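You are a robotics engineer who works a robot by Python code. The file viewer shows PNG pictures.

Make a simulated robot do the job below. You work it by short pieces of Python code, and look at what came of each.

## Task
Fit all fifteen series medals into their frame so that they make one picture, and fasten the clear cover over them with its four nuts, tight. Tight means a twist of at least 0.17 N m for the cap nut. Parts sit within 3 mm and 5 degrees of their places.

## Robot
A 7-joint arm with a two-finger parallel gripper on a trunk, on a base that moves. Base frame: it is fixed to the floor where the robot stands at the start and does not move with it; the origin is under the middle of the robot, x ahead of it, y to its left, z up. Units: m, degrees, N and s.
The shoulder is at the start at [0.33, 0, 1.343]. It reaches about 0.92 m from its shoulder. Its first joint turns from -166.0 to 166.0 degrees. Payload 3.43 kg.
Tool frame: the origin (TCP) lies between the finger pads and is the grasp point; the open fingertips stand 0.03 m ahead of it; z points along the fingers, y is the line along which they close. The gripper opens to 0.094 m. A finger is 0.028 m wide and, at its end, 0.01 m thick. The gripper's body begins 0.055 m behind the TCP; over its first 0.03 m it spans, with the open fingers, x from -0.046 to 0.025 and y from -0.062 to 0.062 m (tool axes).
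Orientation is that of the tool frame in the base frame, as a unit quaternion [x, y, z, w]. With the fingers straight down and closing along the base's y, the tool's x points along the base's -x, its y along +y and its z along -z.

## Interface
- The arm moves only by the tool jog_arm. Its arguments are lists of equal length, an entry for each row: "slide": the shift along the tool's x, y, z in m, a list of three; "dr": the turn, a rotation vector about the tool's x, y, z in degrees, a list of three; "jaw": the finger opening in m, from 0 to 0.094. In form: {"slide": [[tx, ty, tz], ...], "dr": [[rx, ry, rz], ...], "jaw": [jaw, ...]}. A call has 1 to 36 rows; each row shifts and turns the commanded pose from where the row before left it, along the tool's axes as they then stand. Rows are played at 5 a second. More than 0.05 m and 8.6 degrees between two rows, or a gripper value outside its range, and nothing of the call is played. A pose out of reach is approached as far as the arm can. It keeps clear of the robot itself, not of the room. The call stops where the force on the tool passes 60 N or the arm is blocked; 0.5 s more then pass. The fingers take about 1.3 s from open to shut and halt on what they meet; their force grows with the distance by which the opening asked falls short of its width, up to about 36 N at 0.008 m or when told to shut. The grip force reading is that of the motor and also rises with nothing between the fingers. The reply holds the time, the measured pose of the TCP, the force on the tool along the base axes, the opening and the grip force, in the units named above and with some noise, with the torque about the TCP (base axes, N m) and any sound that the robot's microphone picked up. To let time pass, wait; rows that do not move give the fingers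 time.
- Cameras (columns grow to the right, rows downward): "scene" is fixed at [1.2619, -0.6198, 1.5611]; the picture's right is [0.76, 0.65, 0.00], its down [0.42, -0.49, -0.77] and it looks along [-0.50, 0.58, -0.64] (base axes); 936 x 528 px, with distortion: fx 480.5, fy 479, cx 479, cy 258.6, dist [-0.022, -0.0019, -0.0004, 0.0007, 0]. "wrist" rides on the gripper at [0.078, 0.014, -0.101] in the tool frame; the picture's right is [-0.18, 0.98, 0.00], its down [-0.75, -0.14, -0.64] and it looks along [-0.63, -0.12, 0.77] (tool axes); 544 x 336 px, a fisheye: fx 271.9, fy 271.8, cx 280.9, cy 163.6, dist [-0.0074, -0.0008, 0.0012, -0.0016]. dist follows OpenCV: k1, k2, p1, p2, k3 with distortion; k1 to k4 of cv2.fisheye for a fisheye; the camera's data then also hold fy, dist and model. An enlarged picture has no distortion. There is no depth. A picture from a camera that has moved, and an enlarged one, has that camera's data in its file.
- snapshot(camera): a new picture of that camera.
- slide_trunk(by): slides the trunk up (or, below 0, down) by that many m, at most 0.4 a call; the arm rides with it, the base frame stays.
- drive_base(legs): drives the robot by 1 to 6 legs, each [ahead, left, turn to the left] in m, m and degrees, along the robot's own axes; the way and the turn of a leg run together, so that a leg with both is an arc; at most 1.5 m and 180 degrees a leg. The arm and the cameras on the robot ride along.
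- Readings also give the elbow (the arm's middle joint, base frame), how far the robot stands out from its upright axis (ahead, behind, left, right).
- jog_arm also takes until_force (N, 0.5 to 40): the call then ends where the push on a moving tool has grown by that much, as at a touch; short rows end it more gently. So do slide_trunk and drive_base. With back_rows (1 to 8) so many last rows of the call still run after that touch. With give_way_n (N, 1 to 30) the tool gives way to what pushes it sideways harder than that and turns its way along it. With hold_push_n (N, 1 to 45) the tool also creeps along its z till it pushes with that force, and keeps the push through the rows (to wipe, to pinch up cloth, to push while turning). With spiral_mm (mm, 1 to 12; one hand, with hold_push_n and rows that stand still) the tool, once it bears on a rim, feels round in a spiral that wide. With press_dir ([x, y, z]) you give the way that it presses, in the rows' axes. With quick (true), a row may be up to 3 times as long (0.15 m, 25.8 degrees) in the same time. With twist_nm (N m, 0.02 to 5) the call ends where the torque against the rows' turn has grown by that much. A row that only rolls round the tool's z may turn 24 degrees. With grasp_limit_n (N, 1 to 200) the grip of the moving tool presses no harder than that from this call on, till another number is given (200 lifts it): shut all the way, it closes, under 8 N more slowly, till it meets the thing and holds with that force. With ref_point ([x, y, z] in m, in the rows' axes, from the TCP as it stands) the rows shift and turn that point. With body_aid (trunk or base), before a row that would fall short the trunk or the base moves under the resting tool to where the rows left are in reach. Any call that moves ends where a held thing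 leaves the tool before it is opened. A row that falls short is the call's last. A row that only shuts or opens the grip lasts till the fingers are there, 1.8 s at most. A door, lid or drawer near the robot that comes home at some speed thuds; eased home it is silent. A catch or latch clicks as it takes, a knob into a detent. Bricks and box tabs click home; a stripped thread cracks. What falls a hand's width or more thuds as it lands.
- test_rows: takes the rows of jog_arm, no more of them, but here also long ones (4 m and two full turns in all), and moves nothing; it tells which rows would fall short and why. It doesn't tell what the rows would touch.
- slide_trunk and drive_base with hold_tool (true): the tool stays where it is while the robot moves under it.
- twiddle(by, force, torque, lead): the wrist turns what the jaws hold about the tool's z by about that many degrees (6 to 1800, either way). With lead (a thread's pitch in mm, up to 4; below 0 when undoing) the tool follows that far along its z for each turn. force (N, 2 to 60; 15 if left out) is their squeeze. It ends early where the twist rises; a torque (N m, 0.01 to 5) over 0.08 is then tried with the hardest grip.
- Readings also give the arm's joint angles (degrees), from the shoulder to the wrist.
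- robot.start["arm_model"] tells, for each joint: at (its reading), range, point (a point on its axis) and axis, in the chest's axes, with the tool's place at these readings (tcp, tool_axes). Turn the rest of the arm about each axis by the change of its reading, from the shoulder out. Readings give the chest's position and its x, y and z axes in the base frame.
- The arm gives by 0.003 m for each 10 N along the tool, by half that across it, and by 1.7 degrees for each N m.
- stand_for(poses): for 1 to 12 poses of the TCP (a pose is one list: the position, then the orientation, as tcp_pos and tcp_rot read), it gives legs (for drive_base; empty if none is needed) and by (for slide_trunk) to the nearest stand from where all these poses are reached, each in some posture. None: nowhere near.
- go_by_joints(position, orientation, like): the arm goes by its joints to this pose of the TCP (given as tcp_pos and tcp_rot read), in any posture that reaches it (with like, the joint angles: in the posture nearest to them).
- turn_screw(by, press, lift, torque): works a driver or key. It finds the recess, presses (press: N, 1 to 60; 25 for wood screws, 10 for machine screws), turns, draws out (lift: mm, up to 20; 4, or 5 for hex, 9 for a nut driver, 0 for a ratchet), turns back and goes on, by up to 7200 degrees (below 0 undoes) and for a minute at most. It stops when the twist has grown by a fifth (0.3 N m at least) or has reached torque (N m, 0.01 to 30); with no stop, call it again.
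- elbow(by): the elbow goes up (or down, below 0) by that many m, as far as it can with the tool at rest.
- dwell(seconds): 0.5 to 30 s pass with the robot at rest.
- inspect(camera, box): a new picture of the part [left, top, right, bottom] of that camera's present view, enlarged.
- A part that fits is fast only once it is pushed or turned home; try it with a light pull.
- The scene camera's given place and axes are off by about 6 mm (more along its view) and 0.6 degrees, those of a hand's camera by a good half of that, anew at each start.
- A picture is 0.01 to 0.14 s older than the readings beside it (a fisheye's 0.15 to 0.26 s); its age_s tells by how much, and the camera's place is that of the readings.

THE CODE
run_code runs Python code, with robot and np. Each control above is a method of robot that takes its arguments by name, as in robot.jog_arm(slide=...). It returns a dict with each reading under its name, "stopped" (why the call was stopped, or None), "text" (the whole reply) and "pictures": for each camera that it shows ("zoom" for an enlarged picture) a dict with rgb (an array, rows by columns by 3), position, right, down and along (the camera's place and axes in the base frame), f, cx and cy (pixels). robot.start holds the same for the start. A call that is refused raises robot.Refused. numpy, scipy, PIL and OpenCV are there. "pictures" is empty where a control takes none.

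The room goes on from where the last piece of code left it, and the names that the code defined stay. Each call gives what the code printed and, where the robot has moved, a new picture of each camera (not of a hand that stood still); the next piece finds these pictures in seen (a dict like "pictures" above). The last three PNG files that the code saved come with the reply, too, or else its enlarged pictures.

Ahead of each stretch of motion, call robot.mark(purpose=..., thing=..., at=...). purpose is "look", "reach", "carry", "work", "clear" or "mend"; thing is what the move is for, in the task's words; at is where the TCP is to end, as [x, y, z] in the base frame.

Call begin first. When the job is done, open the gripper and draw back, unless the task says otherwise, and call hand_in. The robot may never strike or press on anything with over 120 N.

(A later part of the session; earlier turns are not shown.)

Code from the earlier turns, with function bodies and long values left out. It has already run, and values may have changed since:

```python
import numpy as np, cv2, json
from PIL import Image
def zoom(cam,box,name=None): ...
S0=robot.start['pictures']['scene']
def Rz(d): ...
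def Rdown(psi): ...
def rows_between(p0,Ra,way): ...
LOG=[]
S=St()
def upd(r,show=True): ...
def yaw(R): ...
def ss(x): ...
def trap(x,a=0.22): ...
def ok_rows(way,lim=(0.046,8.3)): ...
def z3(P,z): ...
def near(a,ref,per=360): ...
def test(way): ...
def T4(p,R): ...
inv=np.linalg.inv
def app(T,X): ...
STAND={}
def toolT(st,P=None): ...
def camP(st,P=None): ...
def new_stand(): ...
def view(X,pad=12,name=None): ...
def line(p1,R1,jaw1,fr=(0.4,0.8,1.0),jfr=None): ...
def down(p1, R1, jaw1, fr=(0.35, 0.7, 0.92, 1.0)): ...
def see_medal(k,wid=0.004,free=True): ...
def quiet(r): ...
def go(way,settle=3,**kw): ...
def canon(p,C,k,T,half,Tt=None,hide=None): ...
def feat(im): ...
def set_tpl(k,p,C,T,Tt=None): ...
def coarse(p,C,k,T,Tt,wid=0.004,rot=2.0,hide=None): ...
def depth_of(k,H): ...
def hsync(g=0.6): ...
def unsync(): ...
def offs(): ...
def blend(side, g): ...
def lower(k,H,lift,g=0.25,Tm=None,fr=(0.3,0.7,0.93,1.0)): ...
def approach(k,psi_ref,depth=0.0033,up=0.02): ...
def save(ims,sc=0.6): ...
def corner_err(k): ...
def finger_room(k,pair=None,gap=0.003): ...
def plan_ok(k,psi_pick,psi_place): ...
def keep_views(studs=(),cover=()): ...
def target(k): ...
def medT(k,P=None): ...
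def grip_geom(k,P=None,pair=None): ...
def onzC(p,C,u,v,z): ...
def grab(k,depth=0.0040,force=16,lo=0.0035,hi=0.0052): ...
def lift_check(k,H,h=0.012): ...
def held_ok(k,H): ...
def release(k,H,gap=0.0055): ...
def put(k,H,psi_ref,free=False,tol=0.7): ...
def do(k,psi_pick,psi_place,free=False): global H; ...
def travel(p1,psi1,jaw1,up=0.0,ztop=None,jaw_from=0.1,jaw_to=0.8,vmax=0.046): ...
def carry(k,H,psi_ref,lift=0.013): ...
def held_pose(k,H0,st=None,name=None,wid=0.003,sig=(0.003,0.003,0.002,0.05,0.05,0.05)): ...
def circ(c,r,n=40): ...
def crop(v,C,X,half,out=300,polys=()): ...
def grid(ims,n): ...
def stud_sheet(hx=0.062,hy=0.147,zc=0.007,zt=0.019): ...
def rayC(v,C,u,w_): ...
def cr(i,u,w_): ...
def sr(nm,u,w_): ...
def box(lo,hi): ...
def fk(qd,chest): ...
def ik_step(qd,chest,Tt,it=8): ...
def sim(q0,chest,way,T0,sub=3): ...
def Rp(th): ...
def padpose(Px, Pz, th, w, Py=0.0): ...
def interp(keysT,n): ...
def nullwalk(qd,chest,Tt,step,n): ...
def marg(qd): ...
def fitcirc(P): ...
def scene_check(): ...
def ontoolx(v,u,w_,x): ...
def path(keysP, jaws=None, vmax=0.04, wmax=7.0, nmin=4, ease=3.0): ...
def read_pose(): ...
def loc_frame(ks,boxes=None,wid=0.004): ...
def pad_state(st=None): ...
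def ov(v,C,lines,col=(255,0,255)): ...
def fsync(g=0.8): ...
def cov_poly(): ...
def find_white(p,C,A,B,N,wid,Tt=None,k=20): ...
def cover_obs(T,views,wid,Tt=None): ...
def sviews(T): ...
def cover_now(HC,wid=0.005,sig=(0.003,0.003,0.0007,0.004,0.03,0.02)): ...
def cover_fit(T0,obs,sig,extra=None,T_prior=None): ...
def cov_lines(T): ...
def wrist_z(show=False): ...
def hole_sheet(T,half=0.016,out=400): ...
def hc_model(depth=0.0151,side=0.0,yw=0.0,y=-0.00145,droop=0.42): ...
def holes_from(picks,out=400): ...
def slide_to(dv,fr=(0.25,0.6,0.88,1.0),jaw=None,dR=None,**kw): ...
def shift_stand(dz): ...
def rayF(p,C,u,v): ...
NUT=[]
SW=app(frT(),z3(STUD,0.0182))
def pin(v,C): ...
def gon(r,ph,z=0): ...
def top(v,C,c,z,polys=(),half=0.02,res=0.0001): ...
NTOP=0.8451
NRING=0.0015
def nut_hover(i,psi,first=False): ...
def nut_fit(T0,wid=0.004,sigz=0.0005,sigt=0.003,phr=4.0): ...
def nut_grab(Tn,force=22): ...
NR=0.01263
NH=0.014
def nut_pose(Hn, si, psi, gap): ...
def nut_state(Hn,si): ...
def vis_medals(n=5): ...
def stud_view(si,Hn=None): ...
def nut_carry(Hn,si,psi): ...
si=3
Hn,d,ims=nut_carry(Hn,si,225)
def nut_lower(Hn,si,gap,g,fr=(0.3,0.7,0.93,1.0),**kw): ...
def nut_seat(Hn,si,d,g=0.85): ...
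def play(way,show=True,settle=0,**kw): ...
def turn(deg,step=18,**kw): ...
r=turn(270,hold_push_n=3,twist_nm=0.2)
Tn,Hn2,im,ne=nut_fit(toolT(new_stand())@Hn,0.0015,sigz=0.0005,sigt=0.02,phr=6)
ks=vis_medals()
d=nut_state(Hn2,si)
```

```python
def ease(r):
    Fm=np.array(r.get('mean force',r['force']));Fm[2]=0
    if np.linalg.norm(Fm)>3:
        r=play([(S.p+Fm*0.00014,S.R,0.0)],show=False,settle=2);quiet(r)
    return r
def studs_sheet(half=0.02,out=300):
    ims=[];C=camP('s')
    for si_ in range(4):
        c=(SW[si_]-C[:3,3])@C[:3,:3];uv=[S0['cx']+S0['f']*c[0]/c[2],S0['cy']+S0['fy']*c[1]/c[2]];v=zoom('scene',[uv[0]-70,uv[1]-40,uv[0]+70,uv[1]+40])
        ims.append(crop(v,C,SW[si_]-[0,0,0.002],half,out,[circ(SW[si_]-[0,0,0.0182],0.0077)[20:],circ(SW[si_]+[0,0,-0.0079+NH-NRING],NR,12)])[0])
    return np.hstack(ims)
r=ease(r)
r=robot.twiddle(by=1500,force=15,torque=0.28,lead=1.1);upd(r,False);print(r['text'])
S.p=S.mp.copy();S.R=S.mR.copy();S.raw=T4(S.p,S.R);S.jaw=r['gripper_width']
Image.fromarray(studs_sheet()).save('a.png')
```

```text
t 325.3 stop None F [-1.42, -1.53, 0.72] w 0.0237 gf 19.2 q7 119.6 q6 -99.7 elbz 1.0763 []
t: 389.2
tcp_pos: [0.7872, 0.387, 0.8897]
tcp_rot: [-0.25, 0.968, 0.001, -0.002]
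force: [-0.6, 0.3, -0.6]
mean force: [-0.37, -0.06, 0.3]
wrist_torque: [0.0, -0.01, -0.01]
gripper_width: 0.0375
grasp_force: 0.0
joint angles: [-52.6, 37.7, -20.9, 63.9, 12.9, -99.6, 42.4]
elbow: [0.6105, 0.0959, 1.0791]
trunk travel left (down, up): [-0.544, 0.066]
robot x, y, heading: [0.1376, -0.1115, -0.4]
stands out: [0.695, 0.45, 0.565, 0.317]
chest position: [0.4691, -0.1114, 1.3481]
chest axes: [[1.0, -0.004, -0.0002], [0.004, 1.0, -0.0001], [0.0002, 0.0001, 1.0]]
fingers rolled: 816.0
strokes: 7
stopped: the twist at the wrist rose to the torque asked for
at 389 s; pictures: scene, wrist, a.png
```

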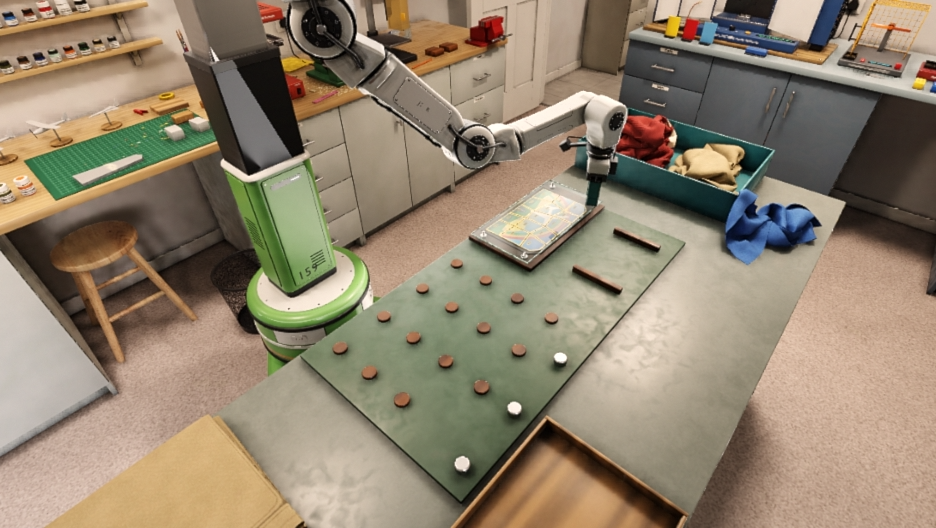

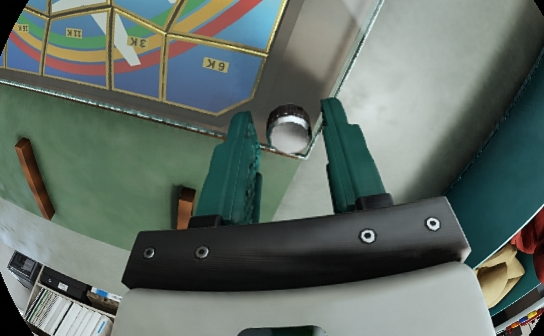

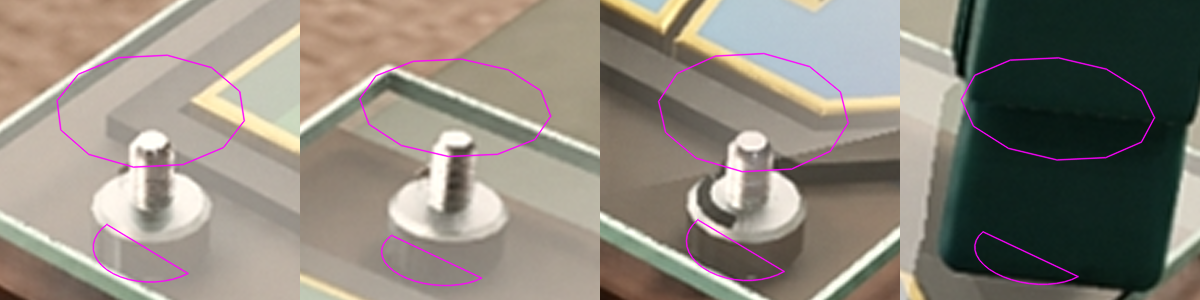

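```python
def nut_check(si):
    ks=vis_medals();loc_frame(ks,wid=0.003);st=new_stand()
    T0=T4(SW[si]+[0,0,-0.0079+NH],Rz(yaw(S.mR)+15));Tn,Hn_,im,ne=nut_fit(T0,0.002,sigz=0.003,sigt=0.003,phr=14);d=nut_state(Hn_,si)
    v=view(SW[si][None]);im=crop(v,camP(st),Tn[:3,3]-[0,0,0.006],0.022,450,[app(Tn,z3(gon(NR,-15)[:,:2],z)) for z in(-NRING,)]+[app(T4(SW[si]-[0,0,0.0079],Tn[:3,:3]),gon(NR,-15))])[0]
    return Tn,Hn_,im
Tn3,Hn_,im=nut_check(3);save([im],1)
```

```text
obs 20 med 0.43 out [] est-read [ 0.2 -0.3 -0.3  2.6 -1.1 -1.5]
  nut edges 12 [-0.2 -0.2 -0.2 -0.4  2.  -0.1 -0.2 -0.2 -0.3  0.3  0.4  0.2] in tool x -0.21 y -0.24 depth 11.06 off-square 0.7 tilt -0.2 -0.1 world [0.7874 0.3865 0.871 ]
  nut foot vs stud tip [ 0.57  0.2  -6.81] over cover 1.09 lean -0.11 0.02 est-cmd [-0.02 -0.38  0.27]
at 389 s; pictures: a.png
```

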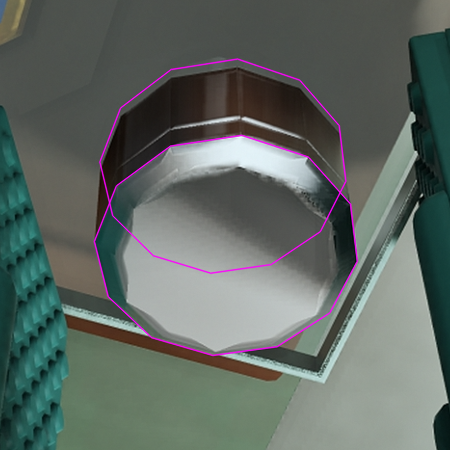

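```python
NH=0.0152;NDEP=0.0112
fsync(1.0);S.R=toolT(new_stand())[:3,:3].copy();S.raw=T4(S.p,S.R);S.psi=near(yaw(S.R),30);S.moff=[0,0,0];print(S.psi)
def preview(i,si,psi1,psi2):
    keep=(S.p,S.R,S.psi,S.jaw);p=NUT[i]+[0,0,0.03-NDEP]
    w1=travel(p+[0,0,0.02],psi1,0.036,up=0.03,ztop=0.925,vmax=0.044)+[(p,Rdown(psi1),0.03)];S.p,S.R,S.psi=p,Rdown(psi1),psi1
    w2=travel(SW[si]+[0,0,0.033],psi2,0,up=0.02,ztop=0.925,vmax=0.044);S.p,S.R,S.psi,S.jaw=keep
    o=sim(LOG[-1]['joint angles'],np.array(LOG[-1]['chest position']),w1+w2,T4(S.p,S.R))
    for x in(o[len(w1)-1],o[-1]): print(x[0].round(0),x[1][3].round(2))
    print(len(w1),len(w2),'min elbow z %.2f margin %.0f'%(min(x[1][3][2] for x in o),min(marg(x[0]) for x in o)),test(w1[1::2]+w1[-1:]+w2[1::2]+w2[-1:]))
preview(1,0,135,195)
```

```text
29.04782632836648
[  13.   29.  -33.   77.   15. -102. -115.] [ 0.67 -0.14  1.04]
[  -0.  -14.  -50.  127.  -12. -117. -151.] [ 0.4  -0.08  0.98]
22 17 min elbow z 0.98 margin -9 every row is in reach
at 389 s; pictures: scene, wrist
```

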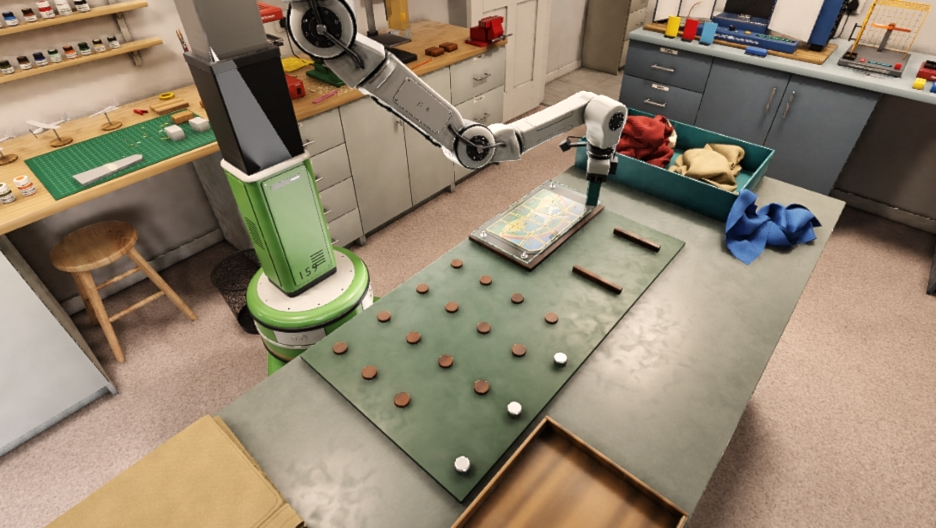

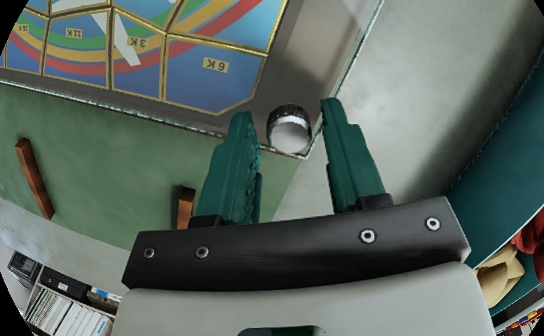

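```python
c0=np.array(LOG[-1]['chest position']);Tt=T4(SW[0]+[0,0,0.028],Rdown(180))
for dz in (0,0.06):
    ch=c0+[0,0,dz];q0=ik_step([0,-14,-50,127,-12,-117,-140],ch,Tt,20);print(dz,q0.round(0))
    for sgn in(4,-4):
        for qd,el in nullwalk(q0,ch,Tt,sgn,50)[7::8]: print('   ',qd.round(0),el.round(2),'m %.0f'%marg(np.r_[qd[:6],0]))
save([STAND[new_stand()]['snap']['rgb'][:20,:20]],1)
```

```text
0 [   0.  -15.  -51.  126.  -13. -116. -137.]
    [  23.  -22.  -65.  125.  -22. -113. -148.] [ 0.37 -0.03  1.  ] m 2
    [  41.  -35.  -70.  122.  -34. -106. -165.] [0.34 0.05 1.04] m 9
    [  54.  -51.  -67.  120.  -46.  -93. -181.] [0.33 0.14 1.11] m 15
    [  67.  -68.  -60.  119.  -55.  -77. -196.] [0.37 0.21 1.19] m -2
    [  80.  -83.  -50.  118.  -61.  -60. -209.] [0.44 0.25 1.28] m -17
    [  96.  -95.  -38.  118.  -64.  -43. -223.] [0.53 0.26 1.35] m -29
    [ -23.  -12.  -31.  128.   -7. -117. -129.] [ 0.42 -0.11  0.98] m -2
    [ -47.  -11.  -11.  129.   -2. -118. -123.] [ 0.44 -0.13  0.98] m -3
    [ -70.  -12.    9.  129.    2. -118. -118.] [ 0.46 -0.15  0.98] m -3
    [ -94.  -16.   28.  131.    8. -117. -110.] [ 0.49 -0.18  0.98] m -2
    [-116.  -24.   43.  132.   17. -114.  -97.] [ 0.55 -0.21  1.  ] m 1
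    [-133.  -38.   49.  134.   29. -106.  -81.] [ 0.63 -0.24  1.04] m 9
0.06 [   1.  -18.  -47.  118.  -13. -105. -139.]
    [  24.  -26.  -60.  116.  -23. -101. -151.] [ 0.35 -0.02  1.07] m 14
    [  43.  -39.  -64.  114.  -34.  -93. -167.] [0.33 0.06 1.11] m 22
    [  58.  -54.  -60.  112.  -45.  -81. -184.] [0.34 0.15 1.17] m 12
    [  73.  -69.  -52.  111.  -53.  -66. -199.] [0.4  0.22 1.25] m -3
    [  88.  -81.  -41.  110.  -59.  -50. -214.] [0.48 0.25 1.32] m -15
    [ 104.  -90.  -29.  110.  -59.  -34. -231.] [0.58 0.24 1.38] m -24
    [ -23.  -15.  -29.  119.   -7. -106. -130.] [ 0.41 -0.12  1.04] m 9
    [ -47.  -14.  -10.  120.   -2. -107. -124.] [ 0.43 -0.15  1.04] m 8
    [ -72.  -15.    9.  121.    3. -106. -117.] [ 0.46 -0.17  1.04] m 9
    [ -95.  -19.   27.  122.    9. -105. -108.] [ 0.49 -0.2   1.05] m 10
    [-118.  -28.   40.  124.   18. -101.  -95.] [ 0.56 -0.23  1.07] m 14
    [-136.  -42.   44.  126.   28.  -93.  -78.] [ 0.65 -0.25  1.11] m 21
at 389 s; pictures: a.png
```

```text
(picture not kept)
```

```python
robot.mark(purpose='clear',thing='cap nut',at=(S.p+[0,0,0.058]).tolist())
r=robot.slide_trunk(by=0.058);S.p=S.p+[0,0,0.058];S.raw[2,3]+=0.058;upd(r,False);quiet(r)
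def nut_hover(i,psi,up=0.03):
    p=NUT[i]+[0,0,0.03-NDEP]
    robot.mark(purpose='reach',thing='cap nut %d'%(i+1),at=p.tolist())
    unsync();way=travel(p+[0,0,NDEP+0.008],psi,0.036,up=up,ztop=max(0.925,S.p[2]-0.015),vmax=0.044)
    tt=test(way[1::2]+way[-1:])
    if 'every row' not in tt: print(tt);raise RuntimeError('reach')
    go(way);S.psi=psi
    return nut_fit(T4(NUT[i],np.eye(3)),0.005)
def nut_grab(Tn,force=22):
    fsync(0.75);p=Tn[:3,3].copy();p[2]=NTOP+0.03-NDEP
    go(down(p,Rdown(S.psi),0.033,(0.35,0.75,0.95,1.0)))
    Tn2=Tn.copy();Tn2[2,3]=NTOP;Tn2,Hn,im,ne=nut_fit(Tn2,0.003);way=[]
    if abs(Hn[0,3])>0.0012 or abs(Hn[1,3])>0.0025:
        d=toolT(new_stand())[:3,:3]@np.array([Hn[0,3],Hn[1,3],0])*0.7;way=line(S.p+d,S.R,S.jaw,(0.5,1.0));print('  small correction')
    last=way[-1] if way else (S.p,S.R)
    go(way+[(last[0],last[1],0.0)],settle=3,grasp_limit_n=force)
    T0=toolT(new_stand())@Hn;T0[2,3]=Tn2[2,3]
    Tn,Hn,im2,ne=nut_fit(T0,0.003);return Hn,[im,im2]
Tn,Hn,im,ne=nut_hover(1,135,up=0);ims=[im]
if ne>=9 and abs(Hn[:2,3]).max()<0.005:
    Hn,ims=nut_grab(Tn)
save(ims,0.7)
```

```text
t 390.5 stop None F [0.4, -0.5, 0.3] w 0.0375 gf 0.1 q7 42.4 q6 -99.8 elbz 1.1349 []
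t 395.0 stop None F [-0.06, 0.05, -0.36] w 0.0363 gf 0.1 q7 -116.6 q6 -95.6 elbz 1.0912 []
  nut edges 12 [ 0.1  0.1  0.   0.5  0.5  0.2 -1.9  1.3  0.3  0.1 -0.   0. ] in tool x 2.54 y -3.35 depth -6.92 off-square -0.0 tilt 0.1 -0.1 world [ 1.0094 -0.096   0.8458]
t 396.5 stop None F [0.19, 0.01, -0.01] w 0.0336 gf 0.1 q7 -116.6 q6 -91.8 elbz 1.0976 []
  nut edges 12 [ 0.   0.  -0.2  0.2  0.1 -0.3 -0.   0.1  0.   0.  -0.1  0.1] in tool x 0.48 y 0.59 depth 11.84 off-square -0.1 tilt 0.1 -0.1 world [ 1.009  -0.0952  0.8452]
t 398.1 stop None F [-0.32, -0.09, 0.7] w 0.0239 gf 20.7 q7 -116.6 q6 -91.7 elbz 1.0963 []
  nut edges 9 [-0.  -0.2  0.1  0.2  0.1 -0.1  0.1 -0.   0.3] in tool x 0.53 y -0.16 depth 12.43 off-square 0.3 tilt 0.1 -0.1 world [ 1.0101 -0.0947  0.8454]
at 398 s; pictures: scene, wrist, a.png
```

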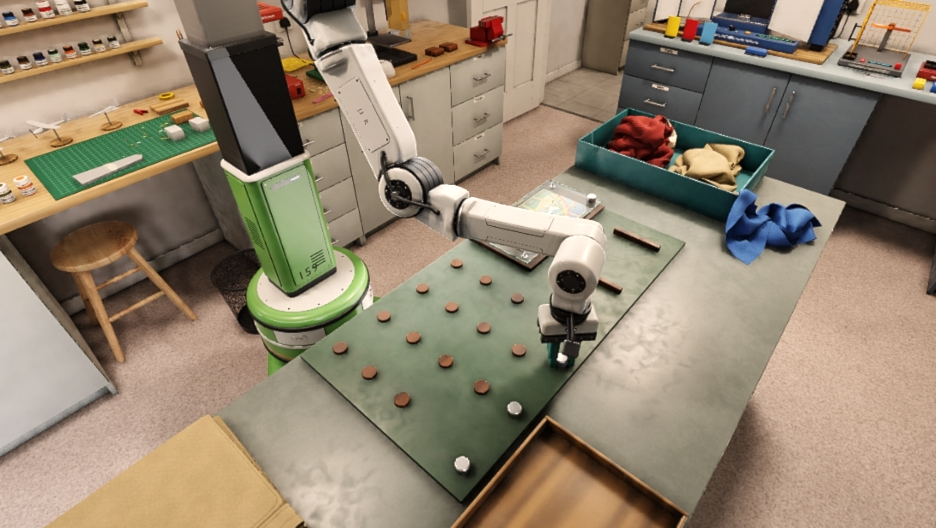

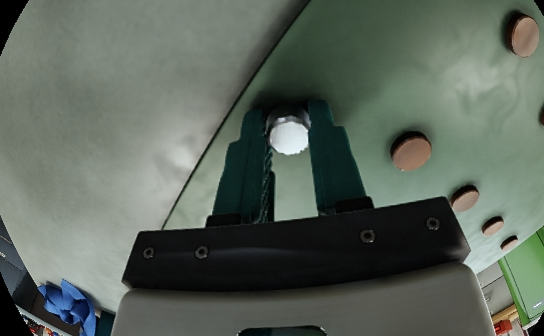

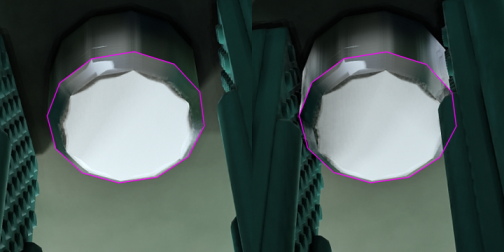

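```python
si=0
Hn,d,ims=nut_carry(Hn,si,180);print(S.r['joint angles'],S.r['elbow'])
if np.hypot(*d[:2])<4.5 and d[2]>3:
    d,r=nut_lower(Hn,si,0.0012,0.7);ims+=stud_view(si,Hn)[:1]
save(ims,0.9)
```

```text
t 402.2 stop None F [0.0, 0.21, -0.04] w 0.0239 gf 21.0 q7 -136.4 q6 -107.8 elbz 1.042 []
  nut edges 9 [ 0.2 -0.9  0.2  0.4 -0.4 -0.1 -0.1 -0.1  0. ] in tool x 0.52 y -0.17 depth 12.28 off-square 0.3 tilt 0.1 -0.1 world [0.6588 0.0914 0.8862]
   ['15', '10', '17', '4', '9']
  obs 20 med 0.24 out [] est-read [ 0.5  0.3 -1.2  1.   0.5  0.5]
  nut foot vs stud tip [-2.61  0.66  8.02] over cover 15.92 lean 0.09 -0.24 est-cmd [-2.51  0.53  1.17]
[-3.5, -16.7, -45.2, 120.1, -12.1, -107.8, -136.4] [0.3832, -0.0901, 1.042]
t 403.7 stop None F [-0.33, -0.42, -0.23] w 0.0239 gf 21.4 q7 -136.7 q6 -106.7 elbz 1.042 []
  torque [0.02, 0.01, -0.01]
  obs 20 med 0.18 out [] est-read [ 0.7  0.1 -0.5  1.   0.2  0.1]
  nut foot vs stud tip [-0.2  -0.29  1.56] over cover 9.46 lean 0.10 -0.24 est-cmd [-0.1  -0.4   0.37]
at 404 s; pictures: scene, wrist, a.png
```

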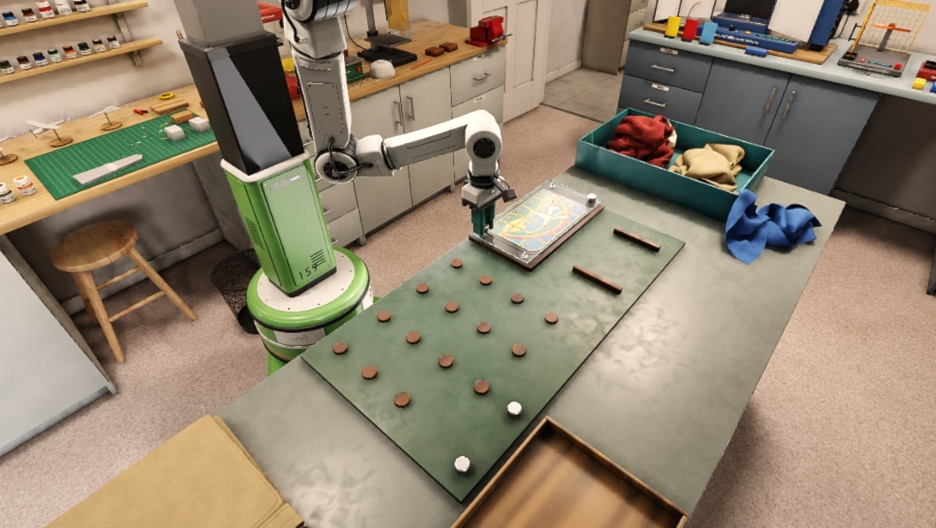

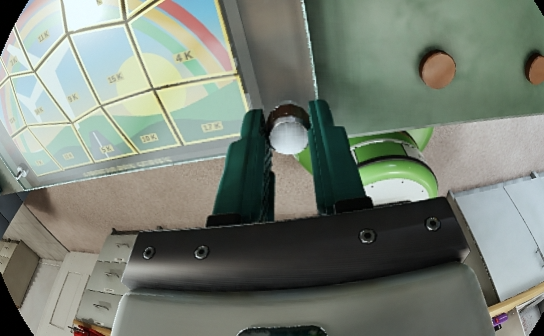

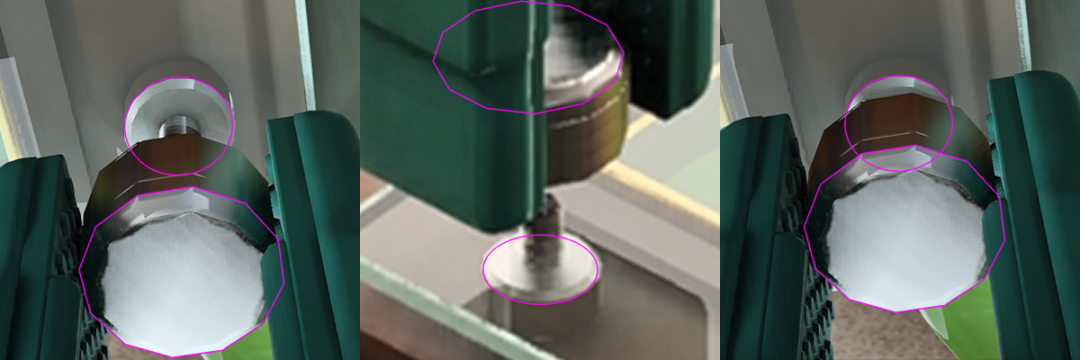

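```python
def nut_seat(Hn,si,d,g=0.85):
    c=np.r_[-d[:2]*g/1000,0];z0=d[2]/1000
    way=[(S.p+c*a+[0,0,-z],S.R,0.0) for a,z in((0.6,0.0001),(1,0.0005),(1,0.0014),(1,0.0026),(1,0.0038),(1,0.005),(1,0.006),(1,0.007),(1,z0+0.0065))]
    r=play(way,show=False,settle=3,until_force=3);quiet(r)
    if r['stopped']: r=robot.dwell(seconds=0.5);upd(r,False);quiet(r)
    loc_frame(vis_medals(),wid=0.003);return nut_state(Hn,si),r
def nut_screw(si,first=120):
    robot.mark(purpose='work',thing='cap nut',at=(S.p-[0,0,0.003]).tolist())
    psi0=S.psi;r=turn(first,hold_push_n=3,twist_nm=0.2);S.psi=near(yaw(S.mR),psi0-first)
    if r['stopped']: return r
    r=ease(r)
    r=robot.twiddle(by=1500,force=15,torque=0.28,lead=1.0);upd(r,False);print([l for l in r['text'].split('\n') if l.split(':')[0] in('t','fingers rolled','strokes','stopped','joint angles','elbow','gripper_width') or 'sound' in l or 'heard' in l])
    S.p=S.mp.copy();S.R=S.mR.copy();S.raw=T4(S.p,S.R);S.jaw=r['gripper_width'];S.psi=near(yaw(S.mR),psi0-first/2);return r
d,r=nut_seat(Hn,si,d)
if d[2]<-3.0 and np.hypot(*d[:2])<1.5:
    r=nut_screw(si)
    Tn0,Hn_,im=nut_check(si);save([im],0.8)
else: save(stud_view(si,Hn),1)
```

```text
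t 405.6 stop stopped in row 7: the force on the tool changed by as much as was asked; the commanded pose now lies on the row's line, as far along as the tool got F [0.8, -0.1, -1.1] w 0.0239 gf 21.3 q7 -136.7 q6 -105.9 elbz 1.0466 []
t 406.1 stop None F [-0.92, -0.22, 0.01] w 0.0239 gf 21.1 q7 -136.7 q6 -105.9 elbz 1.0466 []
  obs 20 med 0.25 out [] est-read [ 0.7  0.8 -0.9  0.7  0.7  0.1]
  nut foot vs stud tip [-0.18  0.1  -2.86] over cover 5.04 lean 0.18 -0.22 est-cmd [ 0.88 -0.79  0.96]
at 406 s; pictures: scene, wrist, a.png
```

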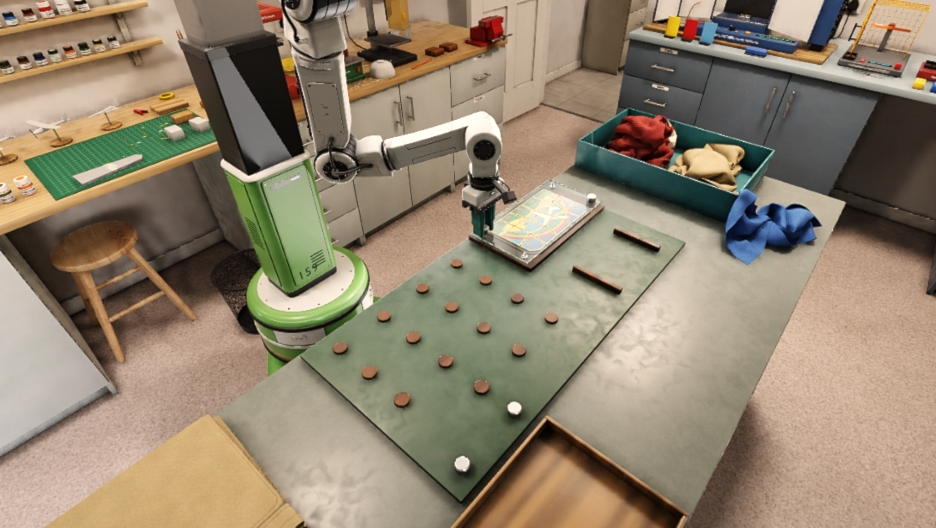

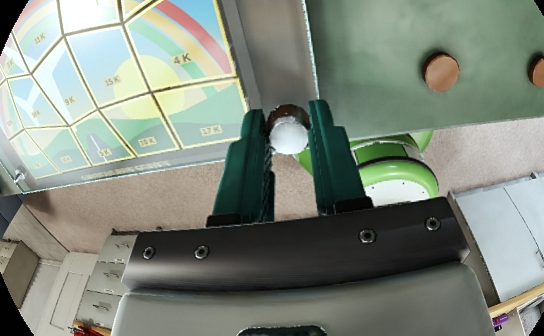

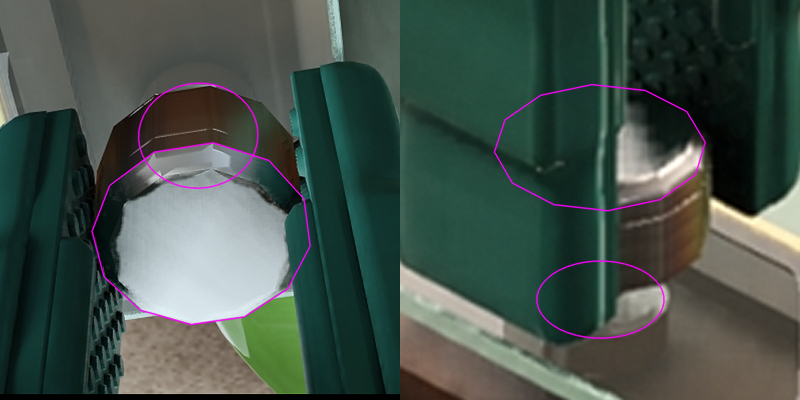

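```python
def nut_start(Hn,si,first=120):
    robot.mark(purpose='work',thing='cap nut',at=(S.p-[0,0,0.003]).tolist())
    psi0=S.psi;r=turn(first,step=12,hold_push_n=3,twist_nm=0.2);S.psi=near(yaw(S.mR),psi0-first)
    loc_frame(vis_medals(),wid=0.003);Tn,Hn2,im,ne=nut_fit(toolT(new_stand())@Hn,0.0012,sigz=0.0004,sigt=0.005,phr=4);d=nut_state(Hn2,si);return d,r,Hn2
def nut_spin(si,r):
    r=ease(r);psi0=S.psi
    r=robot.twiddle(by=1500,force=15,torque=0.28,lead=1.0);upd(r,False);print([l for l in r['text'].split('\n') if l.split(':')[0] in('t','fingers rolled','strokes','stopped','joint angles','elbow','gripper_width') or 'sound' in l or 'heard' in l])
    S.p=S.mp.copy();S.R=S.mR.copy();S.raw=T4(S.p,S.R);S.jaw=r['gripper_width'];S.psi=near(yaw(S.mR),psi0+60);return r
d,r,Hn2=nut_start(Hn,si);save(stud_view(si,Hn2),1)
```

```text
t 408.8 stop None F [3.98, 3.95, 2.69] w 0.0239 gf 21.3 q7 -30.7 q6 -101.1 elbz 1.0674 []
  torque [0.11, -0.15, 0.05] psi 59.5 ['stands out: [0.578, 0.45, 0.318, 0.317]', 'chest position: [0.468, -0.1115, 1.4075]', 'chest axes: [[1.0, -0.0039, -0.0001], [0.0039, 1.0, -0.0002], [0.0001, 0.0002, 1.0]]']
  obs 2 med 0.30 out [] est-read [ 0.2 -0.3 -0.  -0.1 -1.  -0.4]
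  nut edges 9 [ 0.5  0.3 -1.5 -0.6  1.  -1.2  1.8 -0.8 -0.5] in tool x 0.22 y -0.14 depth 11.73 off-square 0.3 tilt 0.5 0.2 world [0.6625 0.0921 0.8729]
  nut foot vs stud tip [ 0.53  1.03 -6.14] over cover 1.76 lean 0.22 0.08 est-cmd [ 0.16 -0.29  0.02]
at 409 s; pictures: scene, wrist, a.png
```

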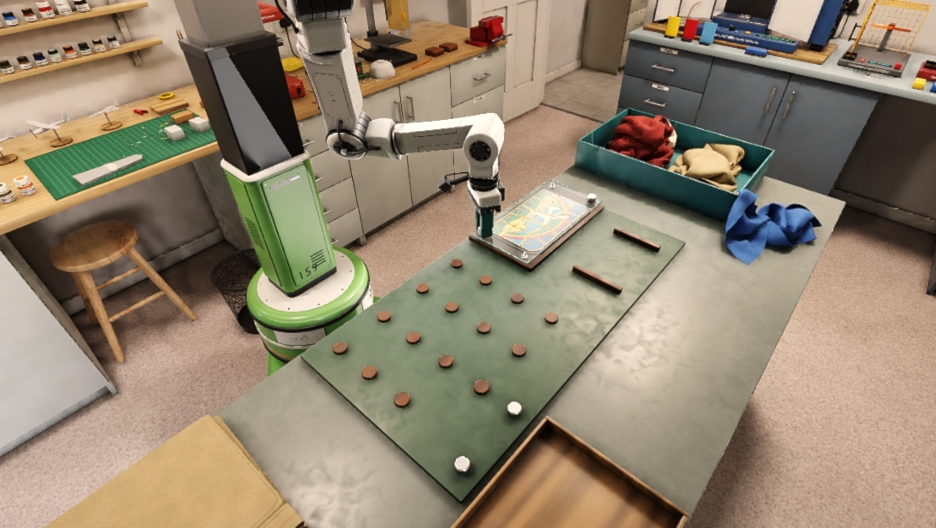

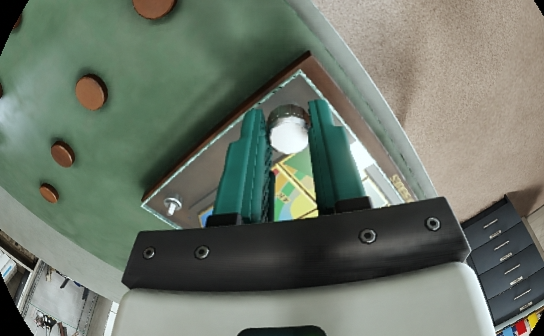

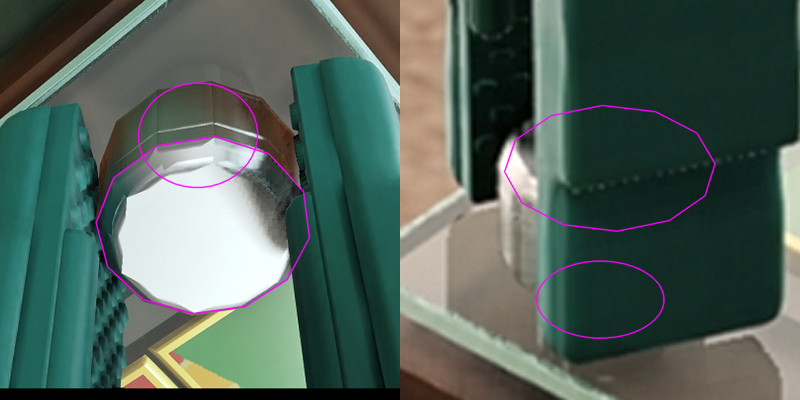

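```python
r=nut_spin(si,r)
Tn0,Hn_,im=nut_check(si);save([im,cv2.resize(studs_sheet(),None,fx=1.5,fy=1.5)],0.7)
```

```text
t 409.5 stop None F [1.26, 1.96, 0.17] w 0.0239 gf 21.7 q7 -30.7 q6 -101.2 elbz 1.0674 []
['t: 472.6', 'gripper_width: 0.0377', 'joint angles: [71.0, -66.4, -53.1, 110.3, -52.3, -67.8, 153.8]', 'elbow: [0.3894, 0.2126, 1.2379]', 'fingers rolled: 1130.0', 'strokes: 7']
  obs 19 med 0.23 out [] est-read [ 0.1 -0.2 -0.7 -0.4 -0.  -1. ]
  nut edges 12 [-0.1  0.3  0.2 -0.1 -0.2 -0.1 -0.   0.2  0.1 -0.5  0.4 -0.5] in tool x -0.81 y -0.97 depth 12.54 off-square 11.4 tilt 0.0 0.0 world [0.6609 0.0909 0.8706]
  nut foot vs stud tip [-1.01 -0.16 -8.41] over cover -0.51 lean -0.04 0.03 est-cmd [0.07 0.21 0.65]
at 473 s; pictures: scene, wrist, a.png
```

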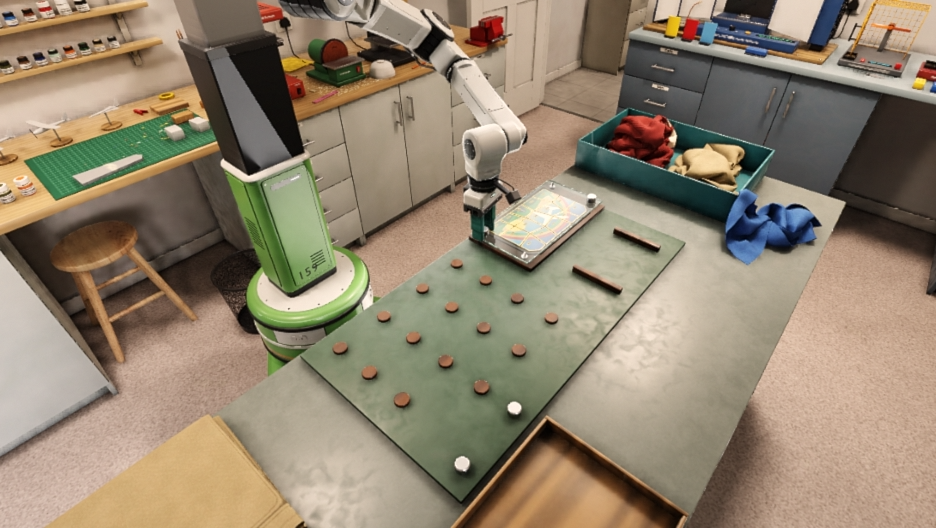

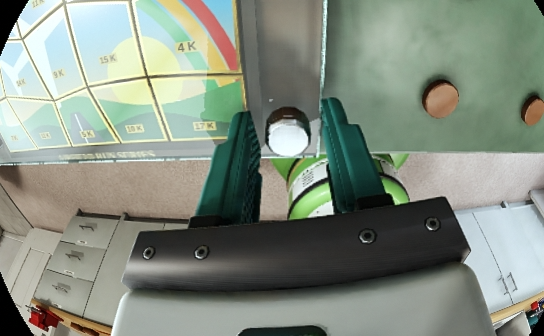

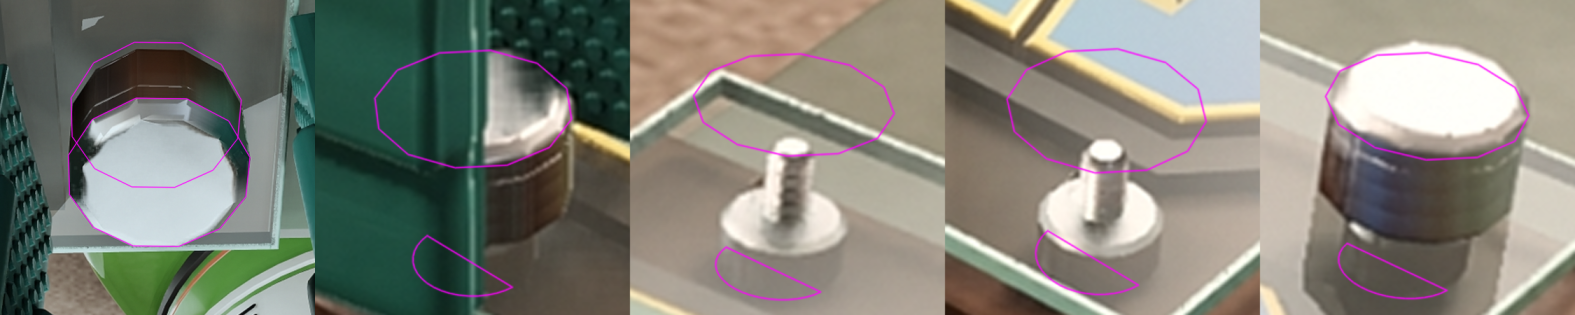

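```python
print(r['text'])
print(yaw(S.mR))
```

```text
t: 472.6
tcp_pos: [0.6618, 0.0899, 0.8874]
tcp_rot: [0.997, 0.078, 0.0, 0.0]
force: [-0.9, 0.7, 0.6]
mean force: [0.67, 0.84, -0.59]
wrist_torque: [-0.03, -0.03, 0.01]
gripper_width: 0.0377
grasp_force: 0.1
joint angles: [71.0, -66.4, -53.1, 110.3, -52.3, -67.8, 153.8]
elbow: [0.3894, 0.2126, 1.2379]
trunk travel left (down, up): [-0.602, 0.008]
robot x, y, heading: [0.1376, -0.1115, -0.4]
stands out: [0.628, 0.45, 0.401, 0.317]
chest position: [0.468, -0.1116, 1.4076]
chest axes: [[1.0, -0.004, -0.0001], [0.004, 1.0, -0.0001], [0.0001, 0.0001, 1.0]]
fingers rolled: 1130.0
strokes: 7
-171.0531870812776
at 473 s; pictures: none, as the robot has not moved
```

```python
def spin(by):
    r=robot.twiddle(by=by,force=15,torque=0.28,lead=1.0);upd(r,False);print([l for l in r['text'].split('\n') if l.split(':')[0] in('t','tcp_pos','fingers rolled','strokes','stopped','joint angles','elbow','gripper_width') or 'sound' in l or 'heard' in l],round(yaw(S.mR),1))
    S.p=S.mp.copy();S.R=S.mR.copy();S.raw=T4(S.p,S.R);S.jaw=r['gripper_width'];return r
r=spin(360)
Tn0b,Hn_,im=nut_check(si);print(np.degrees(np.arctan2(Tn0[1,0],Tn0[0,0]))%30,np.degrees(np.arctan2(Tn0b[1,0],Tn0b[0,0]))%30);save([im],0.7)
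```

```text
['t: 508.7', 'tcp_pos: [0.6625, 0.0916, 0.8865]', 'gripper_width: 0.0385', 'joint angles: [55.0, -50.2, -61.2, 111.4, -42.8, -83.7, 92.9]', 'elbow: [0.3397, 0.1285, 1.157]', 'fingers rolled: 275.0', 'strokes: 4', 'stopped: the twist at the wrist rose to the torque asked for'] -93.0
  obs 12 med 0.19 out [] est-read [-0.7 -0.3 -0.9 -1.   0.1  0.4]
  nut edges 10 [ 0.4 -0.   0.1 -0.5 -0.9  2.1 -0.4  0.4 -3.   0.8] in tool x -0.69 y -0.29 depth 13.41 off-square 1.0 tilt 0.2 0.2 world [0.6618 0.0902 0.8708]
  nut foot vs stud tip [-0.07 -0.84 -8.19] over cover -0.29 lean -0.12 -0.00 est-cmd [-0.31 -0.64  0.89]
12.633961716607047 10.985587196807444
at 509 s; pictures: scene, wrist, a.png
```

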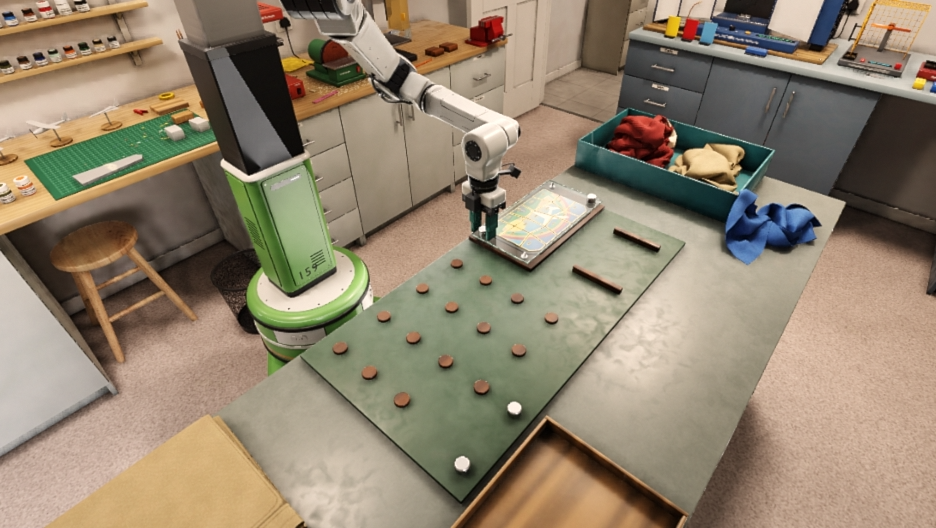

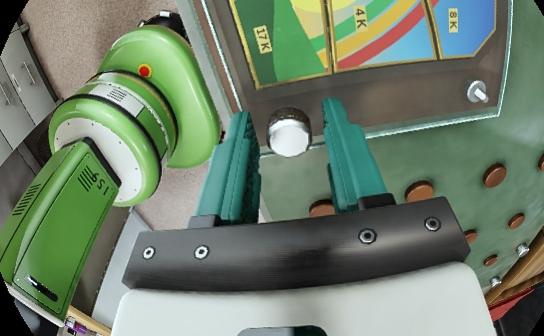

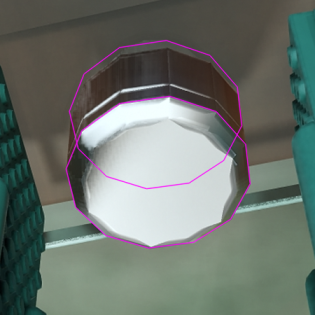

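```python
T=toolT(new_stand());S.p=T[:3,3].copy();S.R=T[:3,:3].copy();S.raw=T4(S.p,S.R);S.psi=near(yaw(S.R),-93)
preview(2,2,15,120)
```

```text
[ 169.  -37. -142.   54.  -22.  -85.  -33.] [ 0.72 -0.09  1.13]
[ 120.   -2. -162.  106.   -1. -108.  -78.] [ 0.5  -0.08  1.04]
22 21 min elbow z 1.04 margin -15 every row is in reach
at 509 s; pictures: scene, wrist
```

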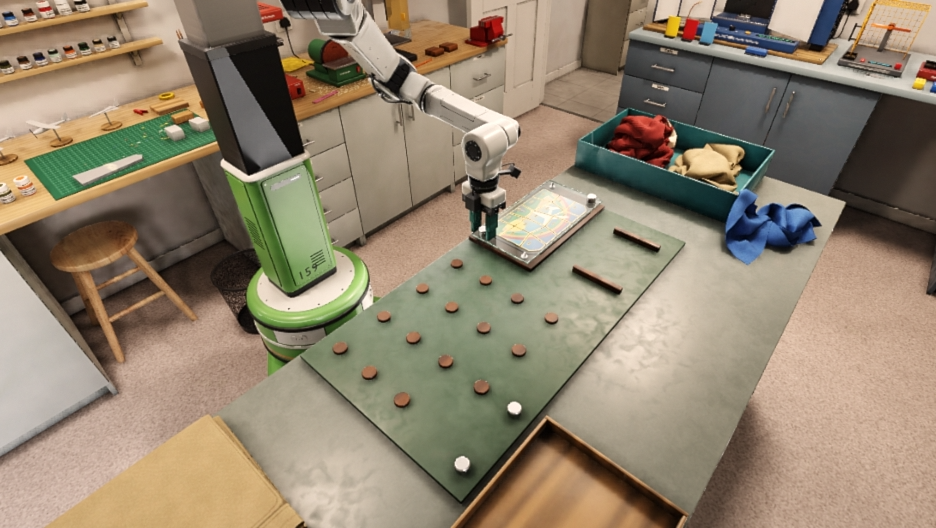

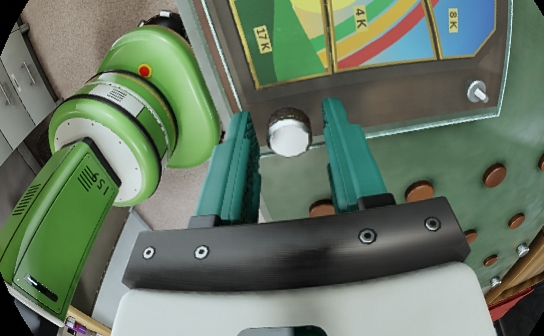

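```python
ch=np.array(LOG[-1]['chest position']);qs=ik_step(LOG[-1]['joint angles'],ch,T4(S.p+[0,0,0.06],S.R))
for psi1 in (45,105):
    Tg=T4(NUT[2]+[0,0,0.095],Rdown(psi1));qg=ik_step([40,42,-45,62,22,-90,10-psi1],ch,Tg,30);print(qs.round(0),qg.round(0))
    for h in np.linspace(0,1,9):
        E,ax,pt=fk(qs+(qg-qs)*h,ch);print('  ',E[:3,3].round(2),'tilt %.0f'%np.degrees(np.arccos(-E[2,2])),'elbow',pt[3].round(2))
    tour=[(Tg[:3,3],Tg[:3,:3]),(NUT[2]+[0,0,0.02],Rdown(psi1)),(SW[2]+[0,0,0.03],Rdown(180))]
    o=sim(qg,ch,interp(tour,8),Tg)
    for x in o[7::8]: print(x[0].round(0),x[1][3].round(2),'m %.0f'%marg(x[0]))
save([STAND[new_stand()]['snap']['rgb'][:20,:20]],1)
```

```text
[ 56. -53. -66. 119. -47. -91.  90.] [  35.   34.  -46.   78.   24. -101.  -34.]
   [0.66 0.09 0.95] tilt 0 elbow [0.34 0.14 1.17]
   [0.68 0.06 0.9 ] tilt 1 elbow [0.35 0.1  1.12]
   [0.71 0.02 0.86] tilt 3 elbow [0.38 0.05 1.08]
   [ 0.75 -0.02  0.83] tilt 4 elbow [ 0.42 -0.01  1.05]
   [ 0.79 -0.08  0.82] tilt 5 elbow [ 0.46 -0.06  1.04]
   [ 0.84 -0.13  0.82] tilt 5 elbow [ 0.51 -0.11  1.04]
   [ 0.89 -0.17  0.84] tilt 4 elbow [ 0.56 -0.15  1.05]
   [ 0.95 -0.21  0.88] tilt 3 elbow [ 0.62 -0.19  1.08]
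code99:5: RuntimeWarning: invalid value encountered in arccos
  E,ax,pt=fk(qs+(qg-qs)*h,ch);print('  ',E[:3,3].round(2),'tilt %.0f'%np.degrees(np.arccos(-E[2,2])),'elbow',pt[3].round(2))
   [ 1.01 -0.24  0.94] tilt nan elbow [ 0.67 -0.22  1.11]
[ 33.  33. -48.  65.  24. -89. -36.] [ 0.67 -0.21  1.11] m 26
[  42.    5.  -88.  107.    5. -107. -132.] [ 0.52 -0.11  1.04] m 8
[ 56. -53. -66. 119. -47. -91.  90.] [  35.   34.  -46.   78.   24. -101.  -94.]
   [0.66 0.09 0.95] tilt 0 elbow [0.34 0.14 1.17]
   [0.68 0.06 0.9 ] tilt 1 elbow [0.35 0.1  1.12]
   [0.71 0.02 0.86] tilt 3 elbow [0.38 0.05 1.08]
   [ 0.75 -0.02  0.83] tilt 4 elbow [ 0.42 -0.01  1.05]
   [ 0.79 -0.08  0.82] tilt 5 elbow [ 0.46 -0.06  1.04]
   [ 0.84 -0.13  0.82] tilt 5 elbow [ 0.51 -0.11  1.04]
   [ 0.89 -0.17  0.84] tilt 4 elbow [ 0.56 -0.15  1.05]
   [ 0.95 -0.21  0.88] tilt 3 elbow [ 0.62 -0.19  1.08]
   [ 1.01 -0.24  0.94] tilt nan elbow [ 0.67 -0.22  1.11]
[ 33.  33. -48.  65.  24. -89. -96.] [ 0.67 -0.21  1.11] m 26
[  30.    3.  -74.  106.    3. -107. -135.] [ 0.51 -0.09  1.04] m 8
at 509 s; pictures: a.png
```

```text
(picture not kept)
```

```python
def travel2(p1,psi1,jaw1,ztop,start=0.35,vmax=0.044):
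    p0=S.p.copy();psi0=near(yaw(S.R),S.psi);p1=np.array(p1)
    for n in range(8,80):
        way=[(p0+[0,0,z],S.R,S.jaw) for z in(0.008,0.025)]
        for i in range(1,n+1):
            s=i/n;hy=float(trap(min(1,s/0.9),0.1));h=float(trap((s-start)/(0.93-start),0.3));p=p0+(p1-p0)*h
            p[2]=p0[2]+0.025+(ztop-p0[2]-0.025)*ss(s/0.2)+(p1[2]-ztop)*ss((s-0.8)/0.2)
            way.append((p,Rdown(psi0+(psi1-psi0)*hy),S.jaw+(jaw1-S.jaw)*min(1,s*2)))
        if ok_rows(way,(vmax,8.4)): return way
p=NUT[2]+[0,0,0.038]
for psi1,start in((105,0.2),(105,0.45),(135,0.5),(75,0.5)):
    w=travel2(p,psi1,0.036,0.93,start);o=sim(LOG[-1]['joint angles'],ch,w,T4(S.p,S.R))
    tour=[(p,Rdown(psi1)),(SW[2]+[0,0,0.03],Rdown(165))];o2=sim(o[-1][0],ch,interp(tour,10),T4(p,Rdown(psi1)))
    print(psi1,start,len(w),o[-1][0].round(0),o[-1][1][3].round(2),'min m %.0f'%min(marg(x[0]) for x in o),'| stud',o2[-1][0].round(0),'m %.0f'%marg(o2[-1][0]))
for by in (12,20,28):
    qn,el=nullwalk(LOG[-1]['joint angles'],ch,T4(S.p,S.R),-4,by)[-1];w=travel(p,45,0.036,up=0.03,ztop=0.925);o=sim(qn,ch,w,T4(S.p,S.R));print(qn.round(0),el.round(3),'->',o[-1][0].round(0),'min m %.0f'%min(marg(x[0]) for x in o))
save([STAND[new_stand()]['snap']['rgb'][:20,:20]],1)
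```

```text
105 0.2 32 [ 43.  39. -68.  71.  36. -88. -87.] [ 0.67 -0.25  1.13] min m 1 | stud [  47.   15. -102.  109.   15. -105. -106.] m 10
105 0.45 35 [ 34.  33. -49.  69.  24. -92. -95.] [ 0.67 -0.21  1.11] min m 1 | stud [  29.    3.  -73.  106.    3. -107. -120.] m 8
135 0.5 38 [  29.   32.  -40.   67.   20.  -93. -128.] [ 0.67 -0.2   1.11] min m 1 | stud [  15.    2.  -59.  106.    2. -107. -121.] m 8
75 0.5 38 [ 36.  34. -52.  69.  26. -91. -64.] [ 0.67 -0.22  1.11] min m 1 | stud [  38.    4.  -84.  107.    4. -107. -118.] m 8
[ 30. -29. -62. 114. -26. -99. 118.] [ 0.342 -0.002  1.074] -> [ 37.  34. -53.  69.  27. -91. -33.] min m 2
[   7.  -19.  -51.  117.  -15. -104.  131.] [ 0.371 -0.07   1.05 ] -> [ 25.  31. -32.  67.  16. -93. -41.] min m 2
[ -17.  -15.  -34.  118.   -9. -105.  141.] [ 0.398 -0.11   1.042] -> [ 13.  30. -11.  64.   6. -94. -48.] min m 2
at 509 s; pictures: a.png
```

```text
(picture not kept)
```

```python
p=NUT[2]+[0,0,0.038];way=travel2(p,105,0.036,0.92,0.45);tt=test(way);print(len(way),tt)
if 'every row' in tt:
    robot.mark(purpose='reach',thing='cap nut 3',at=(NUT[2]+[0,0,0.019]).tolist())
    r=play(way,show=False,settle=max(0,min(3,36-len(way))));quiet(r)
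    if len(way)>33 and not r['stopped']: r=robot.dwell(seconds=0.6);upd(r,False)
    S.psi=105;print(r['joint angles'],r['elbow'],S.mp-p)
    Tn,Hn,im,ne=nut_fit(T4(NUT[2],np.eye(3)),0.005);ims=[im]
    if ne>=9 and abs(Hn[:2,3]).max()<0.006 and not r['stopped']:
        NDEP=0.0105;Hn,ims=nut_grab(Tn)
    save(ims,0.7)
```

```text
35 every row is in reach
t 516.3 stop None F [-0.5, -0.8, -0.3] w 0.0367 gf 0.0 q7 -95.5 q6 -91.8 elbz 1.1119 []
[33.1, 33.4, -47.1, 67.7, 23.8, -91.8, -95.5] [0.6716, -0.2133, 1.1119] [ 0.00031145 -0.00207575 -0.0009    ]
  nut edges 12 [-0.   0.  -0.   0.   0.   0.  -0.1 -0.1  0.   0.   0.1 -0. ] in tool x -2.64 y -1.55 depth -6.61 off-square 0.0 tilt 0.0 -0.2 world [ 1.009  -0.2355  0.8451]
t 518.4 stop None F [0.07, -0.05, -0.03] w 0.0327 gf 0.1 q7 -95.4 q6 -88.9 elbz 1.1157 []
  nut edges 12 [ 0.1  0.   0.   0.2  0.1  0.1  0.2 -0.1  0.1  0.1  0.1  0.2] in tool x 0.69 y 0.70 depth 9.66 off-square 0.0 tilt 0.0 -0.2 world [ 1.0094 -0.235   0.8456]
t 520.2 stop None F [0.0, -0.19, -0.06] w 0.0238 gf 20.3 q7 -95.4 q6 -89.0 elbz 1.1157 []
  nut edges 8 [ 0.2  0.1  0.1  0.1  0.1  0.1  0.2 -0. ] in tool x 0.46 y -0.17 depth 9.73 off-square 0.2 tilt -0.0 -0.2 world [ 1.0105 -0.2346  0.846 ]
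at 520 s; pictures: scene, wrist, a.png
```

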